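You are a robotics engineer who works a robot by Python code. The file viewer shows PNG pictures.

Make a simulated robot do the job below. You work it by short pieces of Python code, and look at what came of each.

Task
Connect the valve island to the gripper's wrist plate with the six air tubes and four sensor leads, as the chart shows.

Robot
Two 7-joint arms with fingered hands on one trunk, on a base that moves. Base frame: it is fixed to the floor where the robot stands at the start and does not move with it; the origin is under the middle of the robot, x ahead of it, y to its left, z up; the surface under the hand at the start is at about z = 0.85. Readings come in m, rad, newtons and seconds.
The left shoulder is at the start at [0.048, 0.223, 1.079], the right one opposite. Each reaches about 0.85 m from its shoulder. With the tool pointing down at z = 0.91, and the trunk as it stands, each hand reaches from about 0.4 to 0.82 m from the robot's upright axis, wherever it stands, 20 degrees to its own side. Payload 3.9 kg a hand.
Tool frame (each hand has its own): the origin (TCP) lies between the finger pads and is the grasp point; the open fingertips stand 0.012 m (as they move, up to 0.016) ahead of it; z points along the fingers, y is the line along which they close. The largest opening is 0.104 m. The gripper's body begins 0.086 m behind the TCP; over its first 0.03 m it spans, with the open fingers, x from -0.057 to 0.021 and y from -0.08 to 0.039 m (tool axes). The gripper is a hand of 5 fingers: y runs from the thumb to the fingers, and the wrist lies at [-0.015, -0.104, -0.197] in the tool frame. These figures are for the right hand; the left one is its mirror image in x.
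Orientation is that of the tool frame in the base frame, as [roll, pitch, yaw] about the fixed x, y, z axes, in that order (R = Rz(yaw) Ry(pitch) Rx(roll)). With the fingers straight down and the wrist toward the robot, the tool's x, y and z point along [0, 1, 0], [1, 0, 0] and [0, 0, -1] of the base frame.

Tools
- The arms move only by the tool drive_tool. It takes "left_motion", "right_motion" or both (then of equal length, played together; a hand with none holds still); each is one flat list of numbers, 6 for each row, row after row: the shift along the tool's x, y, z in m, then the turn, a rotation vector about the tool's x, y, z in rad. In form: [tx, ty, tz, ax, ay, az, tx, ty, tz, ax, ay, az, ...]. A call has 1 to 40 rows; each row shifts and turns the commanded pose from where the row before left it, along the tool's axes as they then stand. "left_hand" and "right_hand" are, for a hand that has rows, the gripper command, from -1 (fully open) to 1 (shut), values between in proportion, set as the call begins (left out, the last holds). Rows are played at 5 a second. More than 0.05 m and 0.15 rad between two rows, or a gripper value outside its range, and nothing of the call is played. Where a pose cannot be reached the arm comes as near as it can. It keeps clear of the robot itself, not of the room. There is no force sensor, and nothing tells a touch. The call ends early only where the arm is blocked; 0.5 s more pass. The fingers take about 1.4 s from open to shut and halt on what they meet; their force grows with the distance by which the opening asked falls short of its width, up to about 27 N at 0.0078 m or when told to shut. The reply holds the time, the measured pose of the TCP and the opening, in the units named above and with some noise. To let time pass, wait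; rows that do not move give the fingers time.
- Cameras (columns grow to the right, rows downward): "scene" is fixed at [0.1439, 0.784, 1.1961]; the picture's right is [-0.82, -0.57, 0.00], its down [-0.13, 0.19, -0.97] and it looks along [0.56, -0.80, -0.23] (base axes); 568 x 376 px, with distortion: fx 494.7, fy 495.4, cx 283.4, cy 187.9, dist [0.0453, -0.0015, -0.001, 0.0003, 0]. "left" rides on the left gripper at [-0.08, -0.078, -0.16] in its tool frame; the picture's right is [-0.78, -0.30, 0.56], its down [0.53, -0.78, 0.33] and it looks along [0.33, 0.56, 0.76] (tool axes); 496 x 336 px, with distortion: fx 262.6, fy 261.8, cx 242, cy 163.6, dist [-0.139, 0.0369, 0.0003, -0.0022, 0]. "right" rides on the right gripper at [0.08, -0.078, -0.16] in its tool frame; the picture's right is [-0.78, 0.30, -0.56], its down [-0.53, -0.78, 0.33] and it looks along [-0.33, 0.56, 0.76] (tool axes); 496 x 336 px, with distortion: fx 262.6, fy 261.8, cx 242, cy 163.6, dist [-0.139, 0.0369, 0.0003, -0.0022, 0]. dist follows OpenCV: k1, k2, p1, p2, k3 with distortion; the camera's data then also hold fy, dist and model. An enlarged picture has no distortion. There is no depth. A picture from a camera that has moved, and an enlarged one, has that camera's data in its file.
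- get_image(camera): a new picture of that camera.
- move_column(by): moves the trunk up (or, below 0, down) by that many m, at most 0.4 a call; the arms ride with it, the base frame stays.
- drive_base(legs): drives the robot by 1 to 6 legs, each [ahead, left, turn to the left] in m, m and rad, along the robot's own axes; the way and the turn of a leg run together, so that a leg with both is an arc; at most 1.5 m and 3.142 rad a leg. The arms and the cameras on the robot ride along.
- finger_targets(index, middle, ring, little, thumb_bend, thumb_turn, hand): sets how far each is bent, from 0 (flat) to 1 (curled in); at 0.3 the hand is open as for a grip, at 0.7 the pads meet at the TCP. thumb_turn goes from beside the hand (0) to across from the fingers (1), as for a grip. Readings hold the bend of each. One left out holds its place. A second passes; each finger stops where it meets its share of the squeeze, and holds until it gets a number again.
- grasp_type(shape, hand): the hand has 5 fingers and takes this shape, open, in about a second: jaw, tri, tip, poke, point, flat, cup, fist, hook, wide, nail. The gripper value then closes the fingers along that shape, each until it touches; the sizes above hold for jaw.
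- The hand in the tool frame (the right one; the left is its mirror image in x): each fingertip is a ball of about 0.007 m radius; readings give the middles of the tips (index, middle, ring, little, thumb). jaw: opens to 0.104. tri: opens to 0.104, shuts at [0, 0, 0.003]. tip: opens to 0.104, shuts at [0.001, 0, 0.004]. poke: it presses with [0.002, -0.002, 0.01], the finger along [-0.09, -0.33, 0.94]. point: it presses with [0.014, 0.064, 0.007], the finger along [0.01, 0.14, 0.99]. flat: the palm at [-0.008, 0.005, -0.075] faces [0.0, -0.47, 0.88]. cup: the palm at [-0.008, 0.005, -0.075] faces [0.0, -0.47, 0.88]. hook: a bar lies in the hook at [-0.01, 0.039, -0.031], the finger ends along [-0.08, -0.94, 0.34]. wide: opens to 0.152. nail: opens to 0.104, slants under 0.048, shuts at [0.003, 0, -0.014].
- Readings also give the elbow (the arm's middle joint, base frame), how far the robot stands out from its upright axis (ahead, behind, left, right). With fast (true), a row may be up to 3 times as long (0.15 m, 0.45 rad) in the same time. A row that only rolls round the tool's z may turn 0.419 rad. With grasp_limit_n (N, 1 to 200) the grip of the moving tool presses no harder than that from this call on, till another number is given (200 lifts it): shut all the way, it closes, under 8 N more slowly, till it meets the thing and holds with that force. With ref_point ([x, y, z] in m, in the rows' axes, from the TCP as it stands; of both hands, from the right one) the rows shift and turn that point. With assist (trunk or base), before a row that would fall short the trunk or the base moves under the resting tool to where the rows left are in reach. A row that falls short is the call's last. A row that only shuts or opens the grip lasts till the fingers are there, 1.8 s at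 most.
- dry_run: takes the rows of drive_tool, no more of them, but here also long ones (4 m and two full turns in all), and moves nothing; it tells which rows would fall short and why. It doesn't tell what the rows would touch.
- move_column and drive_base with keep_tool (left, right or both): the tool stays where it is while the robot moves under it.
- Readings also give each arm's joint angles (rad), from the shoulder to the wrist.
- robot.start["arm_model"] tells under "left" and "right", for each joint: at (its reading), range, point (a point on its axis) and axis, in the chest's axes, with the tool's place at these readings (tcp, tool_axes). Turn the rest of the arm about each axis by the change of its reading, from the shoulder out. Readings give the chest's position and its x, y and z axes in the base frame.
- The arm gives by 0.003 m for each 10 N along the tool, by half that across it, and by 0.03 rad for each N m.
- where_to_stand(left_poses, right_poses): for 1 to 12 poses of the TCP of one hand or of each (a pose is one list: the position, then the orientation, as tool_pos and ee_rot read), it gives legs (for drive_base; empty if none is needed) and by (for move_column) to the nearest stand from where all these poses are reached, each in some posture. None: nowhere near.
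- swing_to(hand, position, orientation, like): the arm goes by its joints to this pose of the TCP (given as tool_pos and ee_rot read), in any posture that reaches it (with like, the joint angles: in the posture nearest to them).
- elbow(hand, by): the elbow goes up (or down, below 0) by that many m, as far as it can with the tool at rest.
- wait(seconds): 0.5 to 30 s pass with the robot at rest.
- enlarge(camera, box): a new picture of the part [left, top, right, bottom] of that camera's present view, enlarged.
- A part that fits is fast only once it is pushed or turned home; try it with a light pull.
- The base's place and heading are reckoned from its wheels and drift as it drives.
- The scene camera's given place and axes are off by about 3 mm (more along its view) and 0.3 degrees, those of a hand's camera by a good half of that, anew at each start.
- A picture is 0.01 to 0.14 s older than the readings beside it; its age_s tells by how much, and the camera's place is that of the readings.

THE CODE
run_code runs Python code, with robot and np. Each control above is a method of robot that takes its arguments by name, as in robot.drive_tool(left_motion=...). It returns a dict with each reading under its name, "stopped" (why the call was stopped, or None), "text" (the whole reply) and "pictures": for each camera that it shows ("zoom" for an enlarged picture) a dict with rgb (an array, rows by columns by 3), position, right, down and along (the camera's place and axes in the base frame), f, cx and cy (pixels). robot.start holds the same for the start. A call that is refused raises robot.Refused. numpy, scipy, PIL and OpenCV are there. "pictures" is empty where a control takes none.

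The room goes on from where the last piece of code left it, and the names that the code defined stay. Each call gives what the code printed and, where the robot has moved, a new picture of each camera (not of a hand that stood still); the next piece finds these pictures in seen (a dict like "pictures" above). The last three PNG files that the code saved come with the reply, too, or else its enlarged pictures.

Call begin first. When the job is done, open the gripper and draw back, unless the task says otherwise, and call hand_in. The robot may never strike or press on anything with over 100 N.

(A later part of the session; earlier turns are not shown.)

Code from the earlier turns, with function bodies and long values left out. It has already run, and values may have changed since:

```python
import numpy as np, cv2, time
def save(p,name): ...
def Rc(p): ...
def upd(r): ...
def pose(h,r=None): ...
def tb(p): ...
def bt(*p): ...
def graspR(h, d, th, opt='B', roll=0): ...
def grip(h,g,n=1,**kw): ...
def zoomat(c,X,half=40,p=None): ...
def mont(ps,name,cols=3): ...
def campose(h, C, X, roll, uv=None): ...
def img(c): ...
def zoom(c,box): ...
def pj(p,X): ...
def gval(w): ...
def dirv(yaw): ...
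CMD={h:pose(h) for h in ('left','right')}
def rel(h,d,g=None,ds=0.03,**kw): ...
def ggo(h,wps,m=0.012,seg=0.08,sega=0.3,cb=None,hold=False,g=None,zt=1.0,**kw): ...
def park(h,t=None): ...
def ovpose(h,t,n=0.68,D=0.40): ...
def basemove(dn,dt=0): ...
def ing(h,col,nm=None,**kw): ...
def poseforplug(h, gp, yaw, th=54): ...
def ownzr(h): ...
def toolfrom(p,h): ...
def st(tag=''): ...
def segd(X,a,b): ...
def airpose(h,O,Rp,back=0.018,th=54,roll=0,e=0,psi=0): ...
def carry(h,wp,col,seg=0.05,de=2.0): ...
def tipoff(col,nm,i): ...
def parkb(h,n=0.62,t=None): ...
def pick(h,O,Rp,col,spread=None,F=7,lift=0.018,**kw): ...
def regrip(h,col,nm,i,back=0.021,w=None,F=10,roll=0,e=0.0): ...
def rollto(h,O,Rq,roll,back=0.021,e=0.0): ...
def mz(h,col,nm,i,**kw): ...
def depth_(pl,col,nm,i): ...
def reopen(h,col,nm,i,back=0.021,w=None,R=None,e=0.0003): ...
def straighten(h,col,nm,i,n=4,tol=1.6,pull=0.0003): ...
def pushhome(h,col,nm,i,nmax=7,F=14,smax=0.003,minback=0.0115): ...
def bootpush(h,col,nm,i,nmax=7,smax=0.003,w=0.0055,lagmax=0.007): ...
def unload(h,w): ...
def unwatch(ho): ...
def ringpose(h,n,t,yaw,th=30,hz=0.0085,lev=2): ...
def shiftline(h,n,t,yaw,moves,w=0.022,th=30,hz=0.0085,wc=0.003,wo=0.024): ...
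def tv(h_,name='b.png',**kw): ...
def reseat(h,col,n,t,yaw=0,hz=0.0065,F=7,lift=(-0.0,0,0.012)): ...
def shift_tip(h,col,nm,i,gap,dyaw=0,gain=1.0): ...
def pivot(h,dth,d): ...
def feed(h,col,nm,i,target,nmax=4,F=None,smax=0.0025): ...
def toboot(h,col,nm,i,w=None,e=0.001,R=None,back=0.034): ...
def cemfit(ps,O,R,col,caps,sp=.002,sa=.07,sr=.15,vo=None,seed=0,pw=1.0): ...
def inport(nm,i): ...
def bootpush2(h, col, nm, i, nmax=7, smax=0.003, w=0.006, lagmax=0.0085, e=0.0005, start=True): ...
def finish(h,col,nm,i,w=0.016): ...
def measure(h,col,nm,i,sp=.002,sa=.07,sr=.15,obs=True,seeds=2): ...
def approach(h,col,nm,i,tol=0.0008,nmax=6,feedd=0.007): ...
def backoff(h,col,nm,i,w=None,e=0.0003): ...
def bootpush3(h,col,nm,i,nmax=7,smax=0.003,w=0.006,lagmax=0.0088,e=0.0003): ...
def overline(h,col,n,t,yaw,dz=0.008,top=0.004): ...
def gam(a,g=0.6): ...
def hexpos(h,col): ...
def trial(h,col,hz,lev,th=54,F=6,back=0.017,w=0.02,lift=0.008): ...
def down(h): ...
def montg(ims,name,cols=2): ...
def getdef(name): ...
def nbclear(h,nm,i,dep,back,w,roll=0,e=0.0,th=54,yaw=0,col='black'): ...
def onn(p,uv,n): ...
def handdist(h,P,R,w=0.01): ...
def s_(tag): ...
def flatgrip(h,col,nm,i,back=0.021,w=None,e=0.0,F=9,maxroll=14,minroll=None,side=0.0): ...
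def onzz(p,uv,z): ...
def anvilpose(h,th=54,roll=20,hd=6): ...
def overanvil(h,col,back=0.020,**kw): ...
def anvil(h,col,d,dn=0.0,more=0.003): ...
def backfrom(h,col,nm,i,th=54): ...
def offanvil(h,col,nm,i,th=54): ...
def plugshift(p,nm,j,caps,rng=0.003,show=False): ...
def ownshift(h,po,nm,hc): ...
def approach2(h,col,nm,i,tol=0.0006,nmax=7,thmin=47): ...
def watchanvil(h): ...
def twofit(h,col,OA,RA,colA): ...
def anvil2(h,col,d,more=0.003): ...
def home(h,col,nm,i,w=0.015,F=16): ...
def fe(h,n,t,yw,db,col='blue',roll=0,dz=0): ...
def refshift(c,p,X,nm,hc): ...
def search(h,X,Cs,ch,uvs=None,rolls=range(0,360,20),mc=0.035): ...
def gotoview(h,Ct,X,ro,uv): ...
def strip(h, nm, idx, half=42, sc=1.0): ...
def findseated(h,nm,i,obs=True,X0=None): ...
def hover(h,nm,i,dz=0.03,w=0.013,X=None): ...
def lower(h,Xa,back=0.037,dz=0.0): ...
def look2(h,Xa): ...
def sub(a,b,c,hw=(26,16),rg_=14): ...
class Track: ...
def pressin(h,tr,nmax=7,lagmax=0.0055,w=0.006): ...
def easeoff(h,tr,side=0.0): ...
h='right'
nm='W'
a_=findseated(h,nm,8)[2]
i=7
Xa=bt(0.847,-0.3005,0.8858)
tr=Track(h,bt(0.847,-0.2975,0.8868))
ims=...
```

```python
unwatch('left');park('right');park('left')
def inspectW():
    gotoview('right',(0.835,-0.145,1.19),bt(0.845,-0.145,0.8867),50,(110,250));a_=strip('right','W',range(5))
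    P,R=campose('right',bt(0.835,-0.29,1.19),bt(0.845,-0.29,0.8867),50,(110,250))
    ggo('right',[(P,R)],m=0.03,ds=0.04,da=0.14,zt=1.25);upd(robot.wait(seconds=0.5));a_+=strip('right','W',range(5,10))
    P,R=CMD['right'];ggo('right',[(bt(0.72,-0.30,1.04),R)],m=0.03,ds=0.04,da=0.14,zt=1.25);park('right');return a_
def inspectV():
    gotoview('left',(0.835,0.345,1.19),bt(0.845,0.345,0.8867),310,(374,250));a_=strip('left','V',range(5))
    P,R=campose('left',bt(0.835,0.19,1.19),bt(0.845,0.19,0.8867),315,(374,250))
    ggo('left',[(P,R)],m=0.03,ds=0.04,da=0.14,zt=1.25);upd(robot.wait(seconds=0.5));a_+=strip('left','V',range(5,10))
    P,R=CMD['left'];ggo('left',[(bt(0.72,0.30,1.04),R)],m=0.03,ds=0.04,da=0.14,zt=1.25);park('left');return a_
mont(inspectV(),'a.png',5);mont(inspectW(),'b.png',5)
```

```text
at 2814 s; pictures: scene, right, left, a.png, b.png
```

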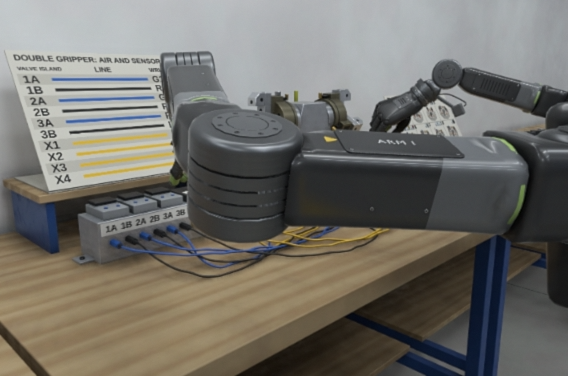

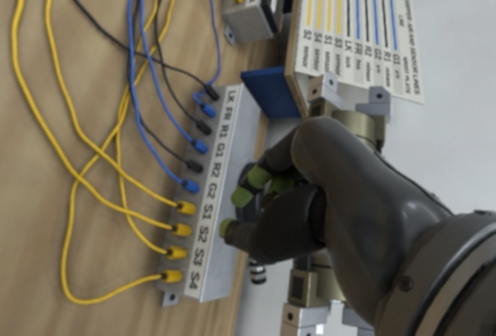

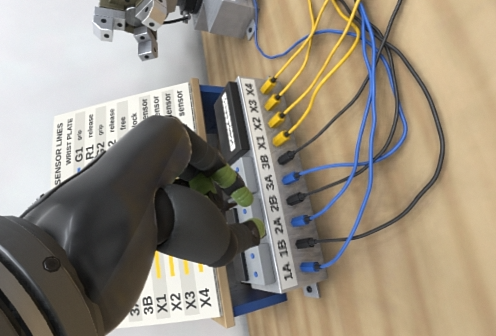

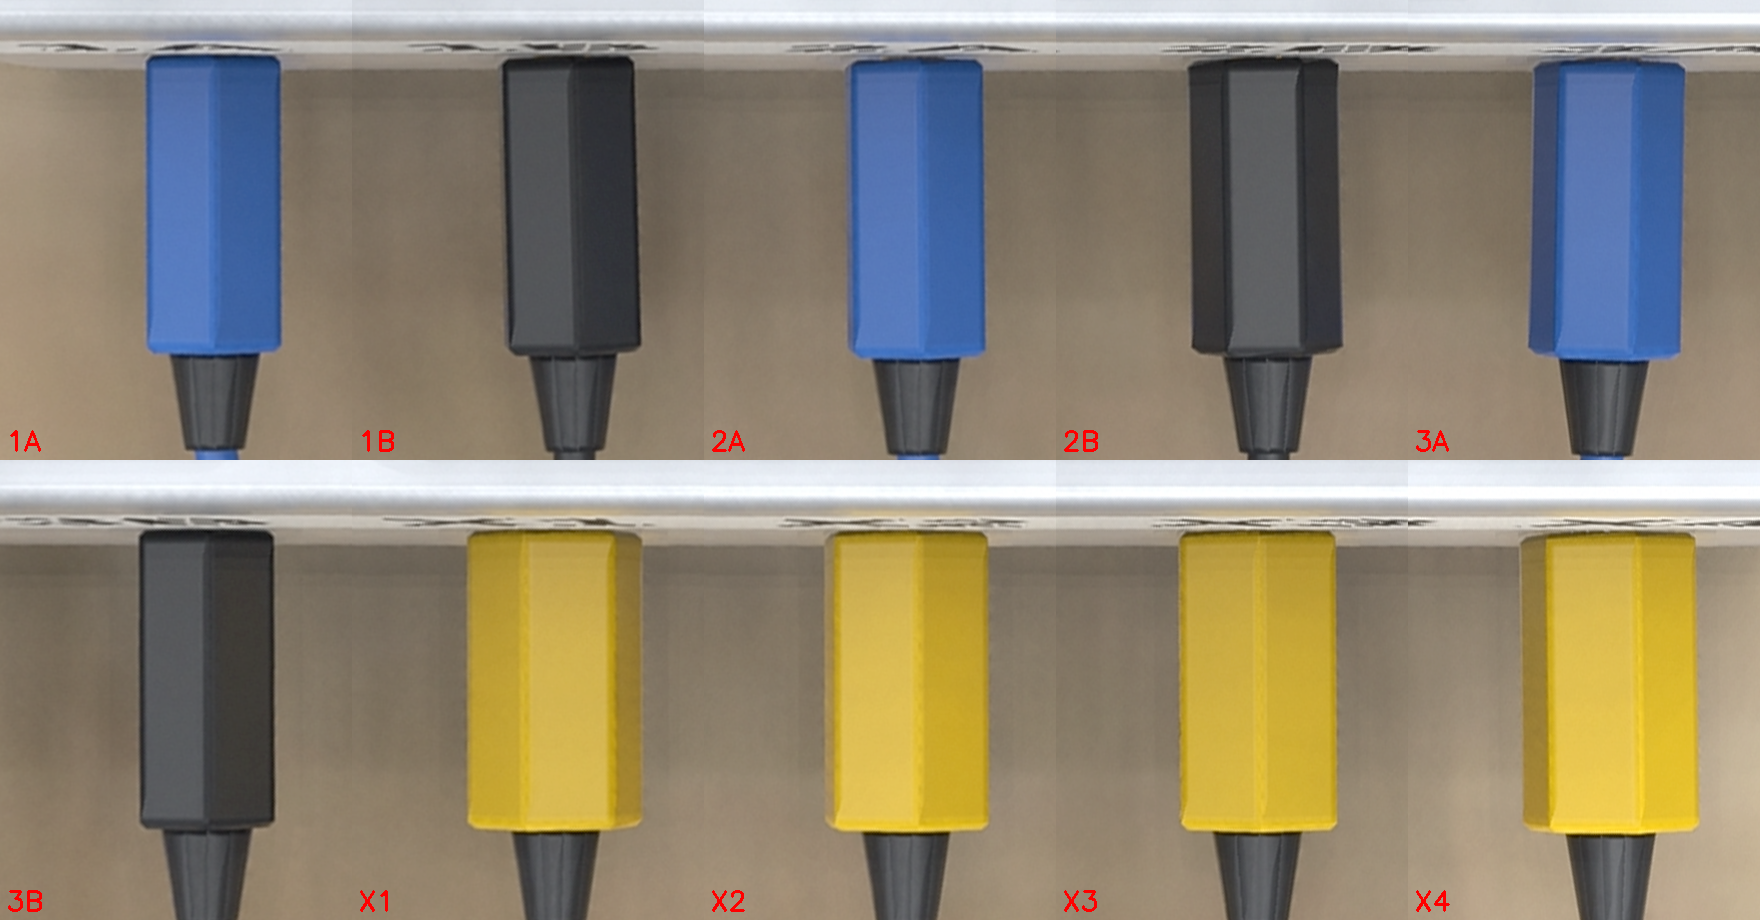

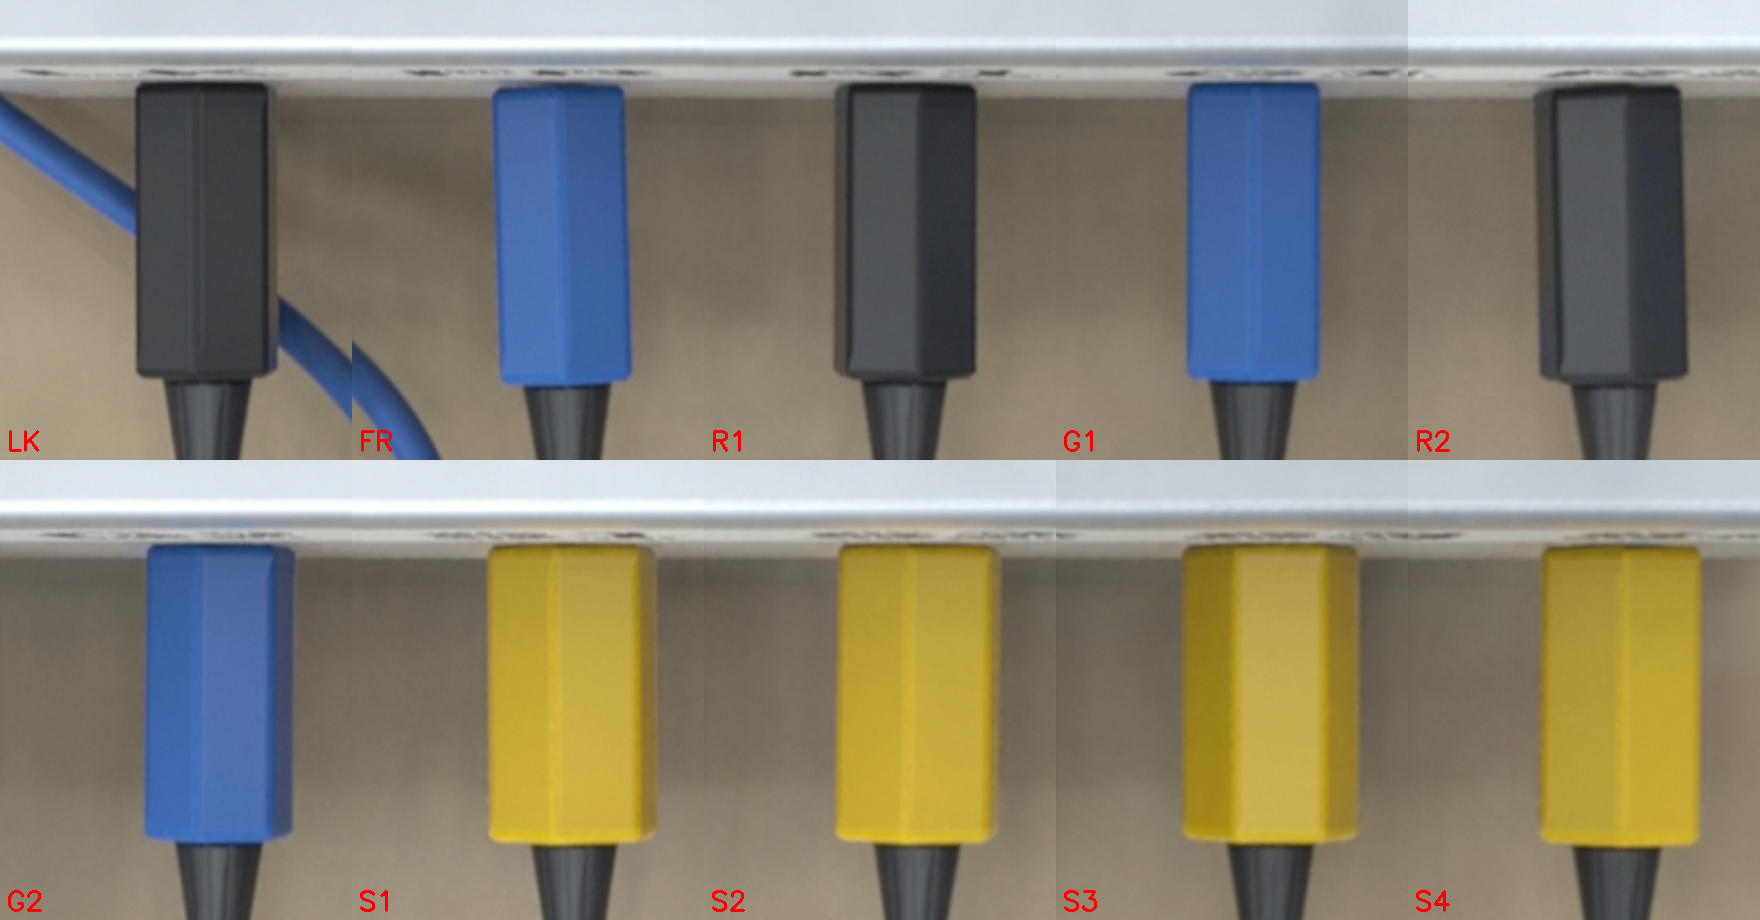

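```python
def tiles(h):
    ps=[];x0=255 if h=='left' else 0
    for u in (0,118):
        for v in (0,85,170,250):
            ps.append((h+'z',zoom(h,[x0+u,v,min(x0+u+124,496),min(v+86,336)])))
    return ps
def topview2(ps,t0,t1,n0,n1,s,z=0.858):
    W_=int((t1-t0)*s);H_=int((n1-n0)*s);tt,nn=np.meshgrid(t1-np.arange(W_)/s,n1-np.arange(H_)/s)
    X=bt(np.c_[nn.ravel(),tt.ravel(),np.full(nn.size,z)]);out=np.zeros((H_*W_,3),np.uint8)
    for p in ps:
        uv=pj(p,X).astype(np.float32);Hh,Ww=p['rgb'].shape[:2];ok=(uv[:,0]>=0)&(uv[:,0]<Ww-1)&(uv[:,1]>=0)&(uv[:,1]<Hh-1)&(((X-p['position'])@Rc(p))[:,2]>0.02)
        im=cv2.remap(p['rgb'],uv[:,0].reshape(H_,W_),uv[:,1].reshape(H_,W_),cv2.INTER_CUBIC).reshape(-1,3);out[ok]=im[ok]
    return out.reshape(H_,W_,3)
def sharp(h,t0,t1,n0=0.54,n1=0.89,s=2600):
    p0=img(h);ps=[p0]
    for t in np.arange(t0+0.05,t1,0.10):
        for n in np.arange(n0+0.045,n1,0.09): ps.append(zoomat(h,bt(n,t,0.858),68,p0))
    return topview2(ps,t0,t1,n0,n1,s)
ggo('left',[ovpose('left',0.17,n=0.70,D=0.45)],m=0.02,ds=0.04,da=0.14,seg=0.12);upd(robot.wait(seconds=0.5))
save(sharp('left',-0.15,0.45),'a.png')
ggo('left',[ovpose('left',0.40)],m=0.02,ds=0.04,da=0.14,seg=0.12)
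ggo('right',[ovpose('right',-0.12,n=0.70,D=0.45)],m=0.02,ds=0.04,da=0.14,seg=0.12);upd(robot.wait(seconds=0.5))
save(sharp('right',-0.42,0.18),'b.png')
```

```text
at 2823 s; pictures: scene, right, left, a.png, b.png
```

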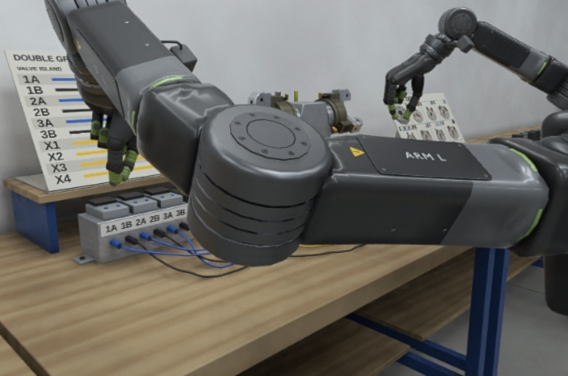

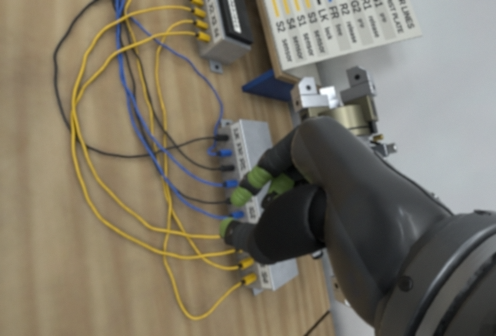

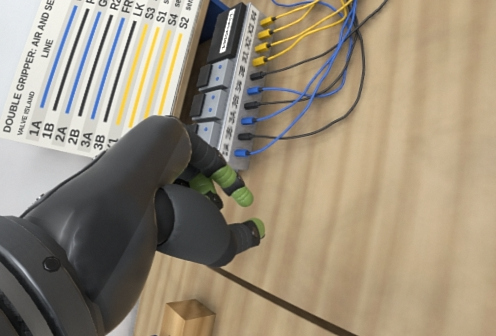

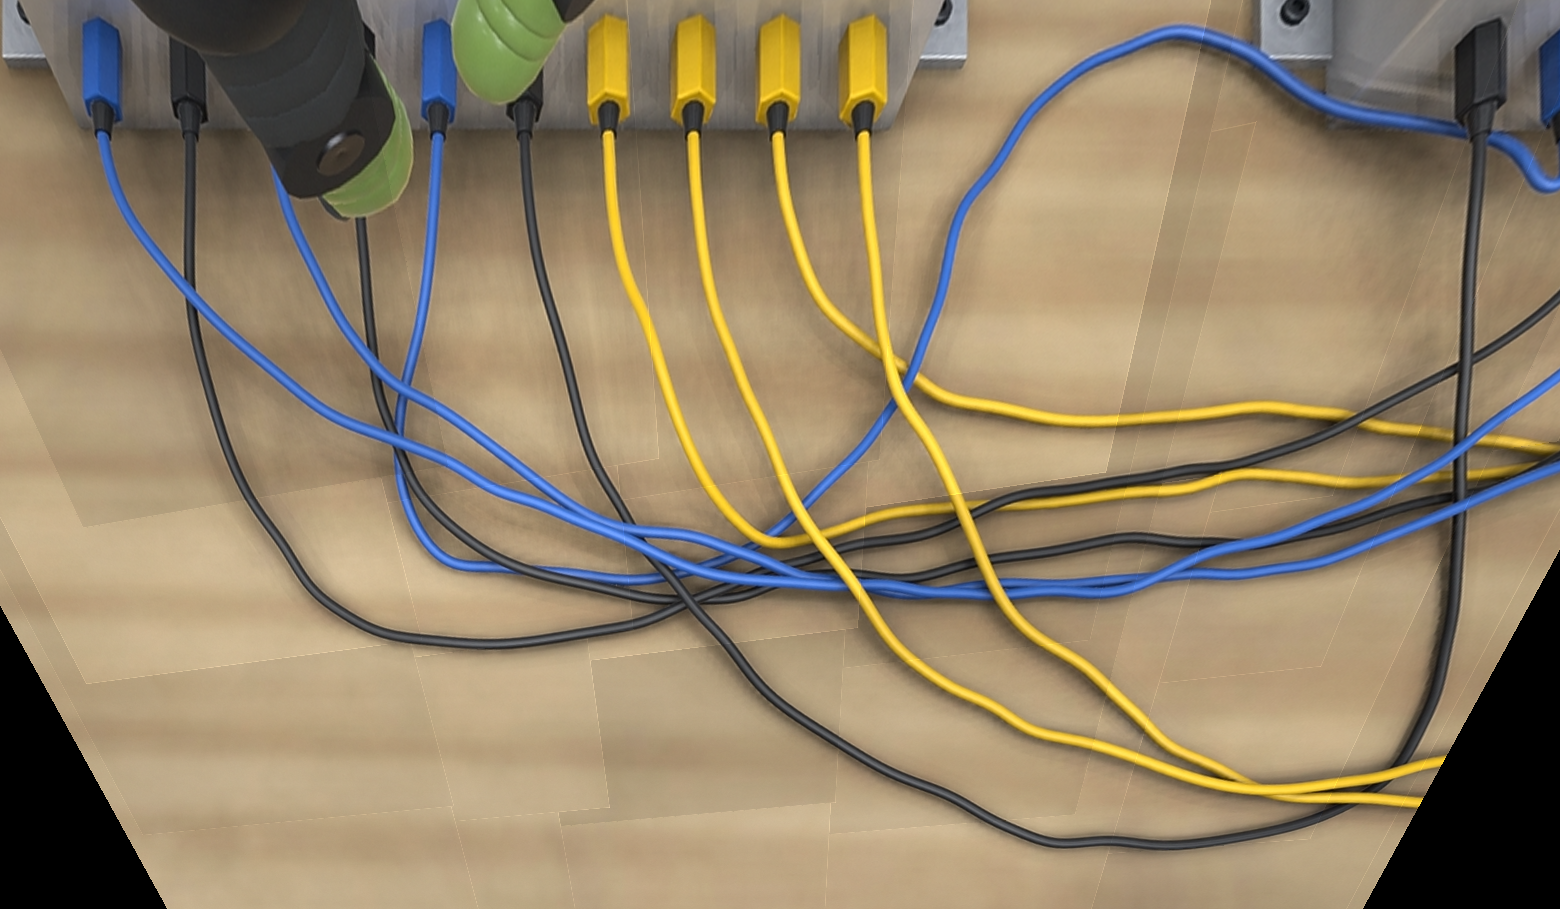

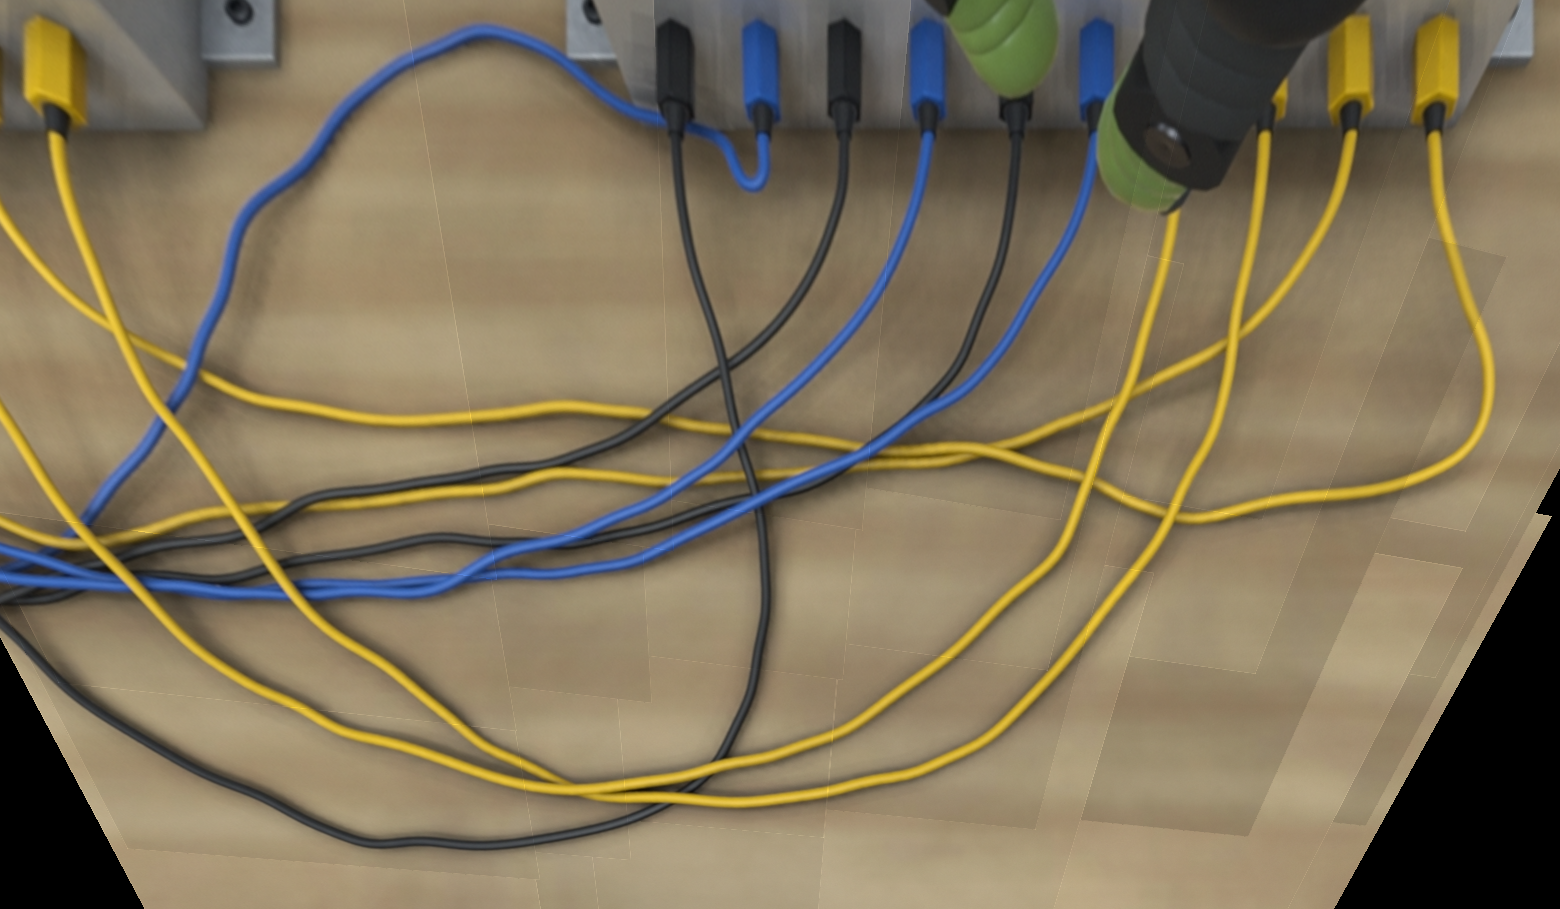

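```python
p0=img('right');zr=zoomat('right',bt(0.825,-0.10,0.868),42,p0)
ggo('right',[ovpose('right',-0.36)],m=0.02,ds=0.04,da=0.14,seg=0.12)
zr2=zoomat('right',bt(0.825,-0.10,0.868),42)
ggo('left',[ovpose('left',0.12,n=0.66,D=0.33)],m=0.02,ds=0.04,da=0.14,seg=0.12);upd(robot.wait(seconds=0.5))
p0=img('left');ps=[p0]+[zoomat('left',bt(n,t,0.858),45,p0) for t in np.arange(-0.04,0.29,0.045) for n in (0.655,0.695)]
save(topview2(ps,-0.05,0.27,0.635,0.725,6000),'a.png')
ggo('left',[ovpose('left',0.30)],m=0.02,ds=0.04,da=0.14,seg=0.12)
zl=zoomat('left',bt(0.825,-0.10,0.868),42)
mont([zr,zr2,zl],'b.png',3)
```

```text
at 2833 s; pictures: scene, right, left, a.png, b.png
```

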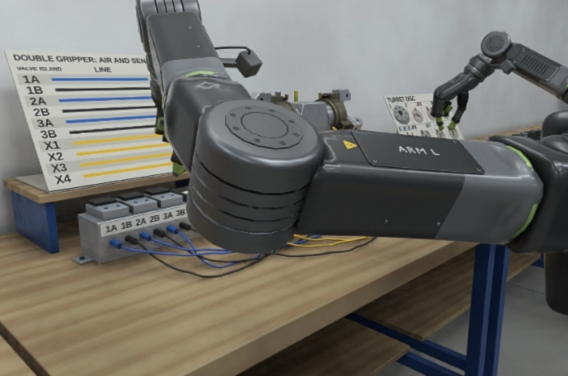

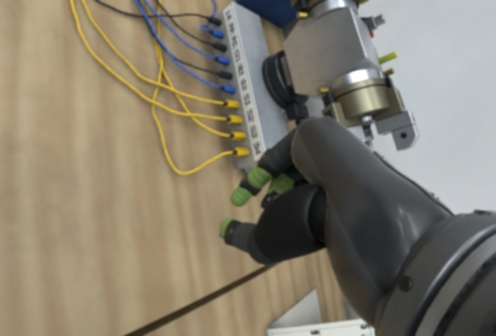

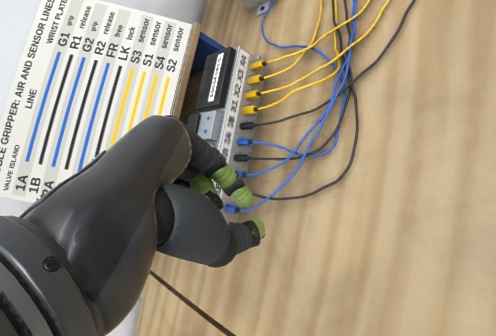

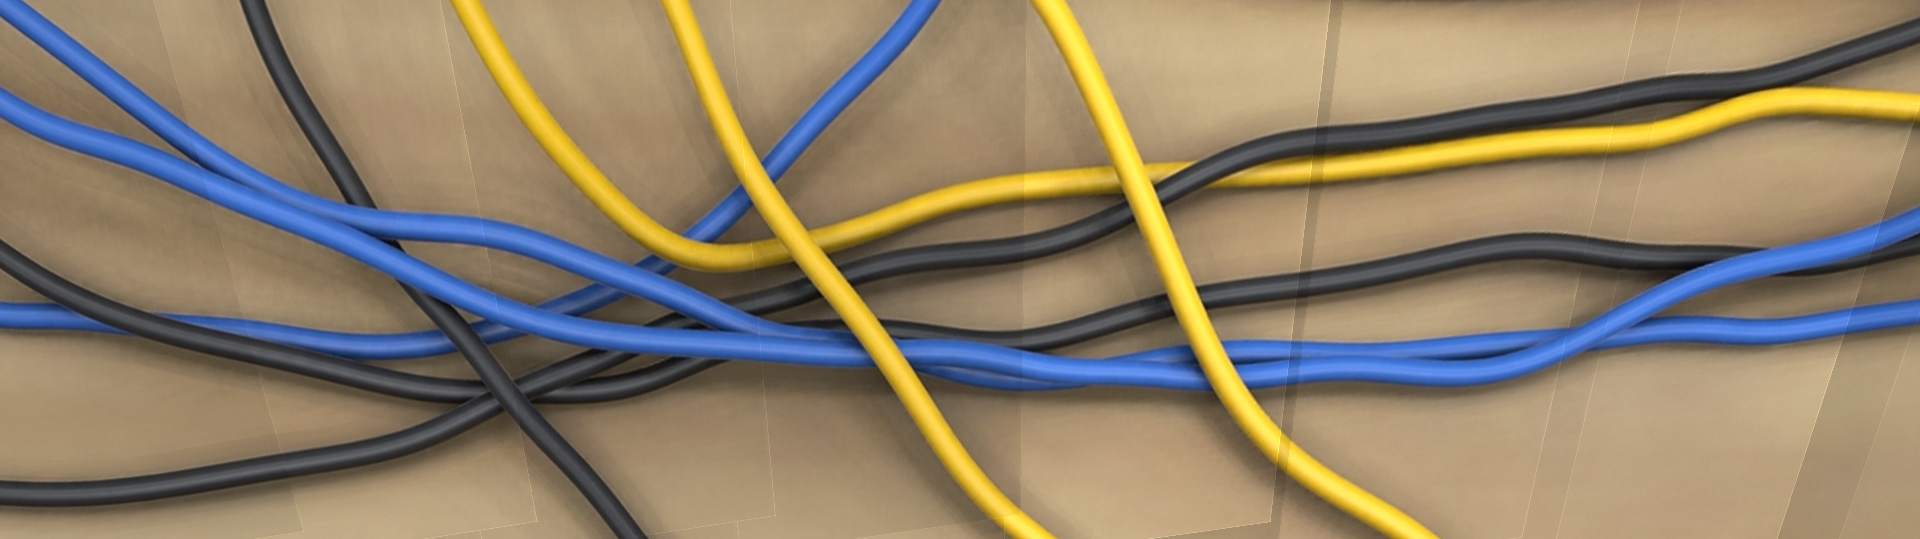

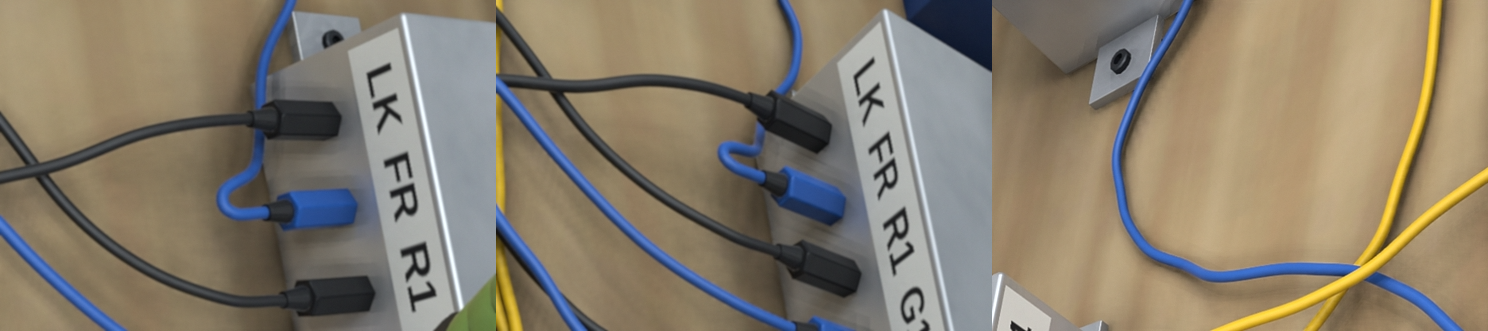

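```python
for h_,t_ in (('left',0.30),('right',-0.28)):
    ggo(h_,[(bt(0.58,t_,1.06),graspR(h_,dirv(25 if h_=='left' else -25),30))],m=0.03,ds=0.04,da=0.14,seg=0.12,zt=1.08)
    grip(h_,-1,8,grasp_limit_n=200)
basemove(-0.10)
r=upd(robot.wait(seconds=5))
print({k:r[k] for k in r if 'grip_width' in k},tb(pose('left')[0]),tb(pose('right')[0]))
zc=zoom('scene',[0,40,240,200])
pl=img('left');pr=img('right')
zv=zoomat('left',bt(0.84,0.267,0.895),95,pl);zw=zoomat('right',bt(0.84,-0.222,0.895),95,pr)
mont([zc,np.ascontiguousarray(np.rot90(zv['rgb'],-1)),np.ascontiguousarray(np.rot90(zw['rgb'],1))],'a.png',3)
```

```text
base [-0.0056  0.0276  0.    ] -0.181
{'left_grip_width': 0.0958, 'right_grip_width': 0.1026} [0.4798 0.2997 1.0596] [ 0.4808 -0.2804  1.0605]
at 2858 s; pictures: scene, right, left, a.png
```

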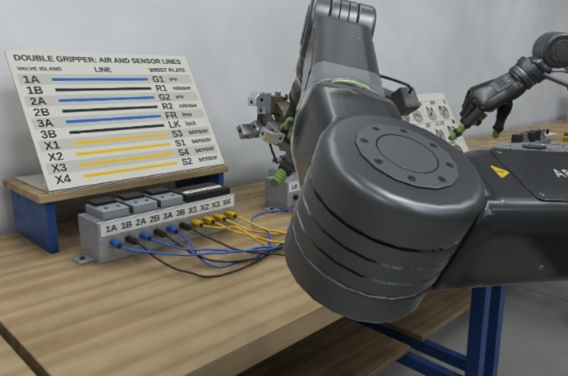

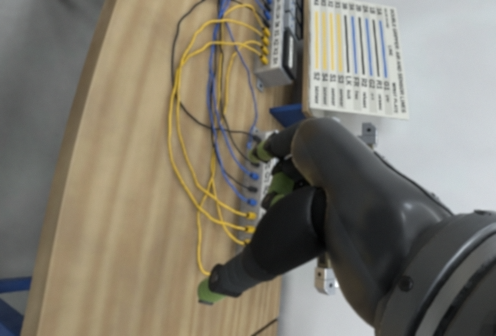

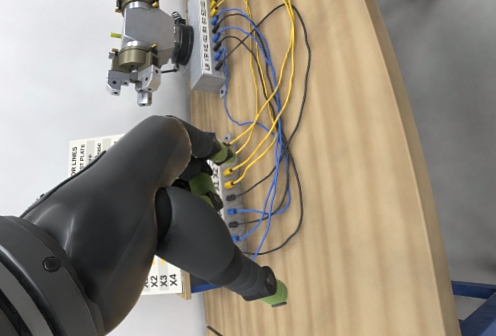

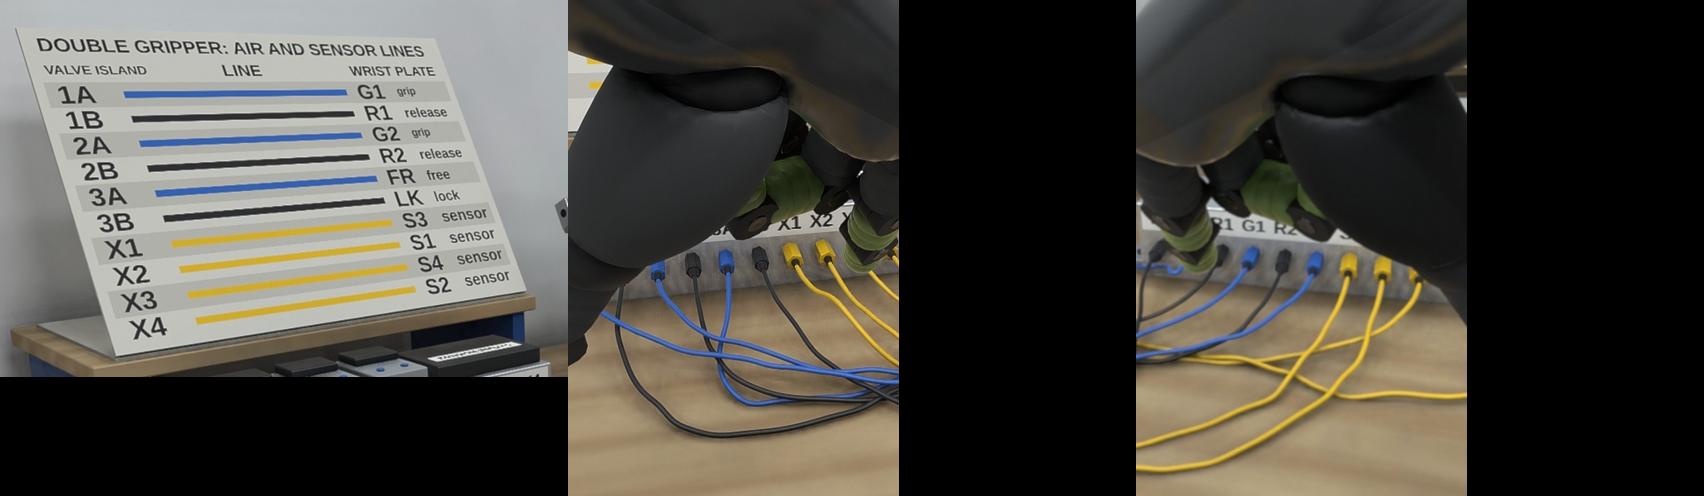

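Request:
hand_in()

```text
Handed in.
```

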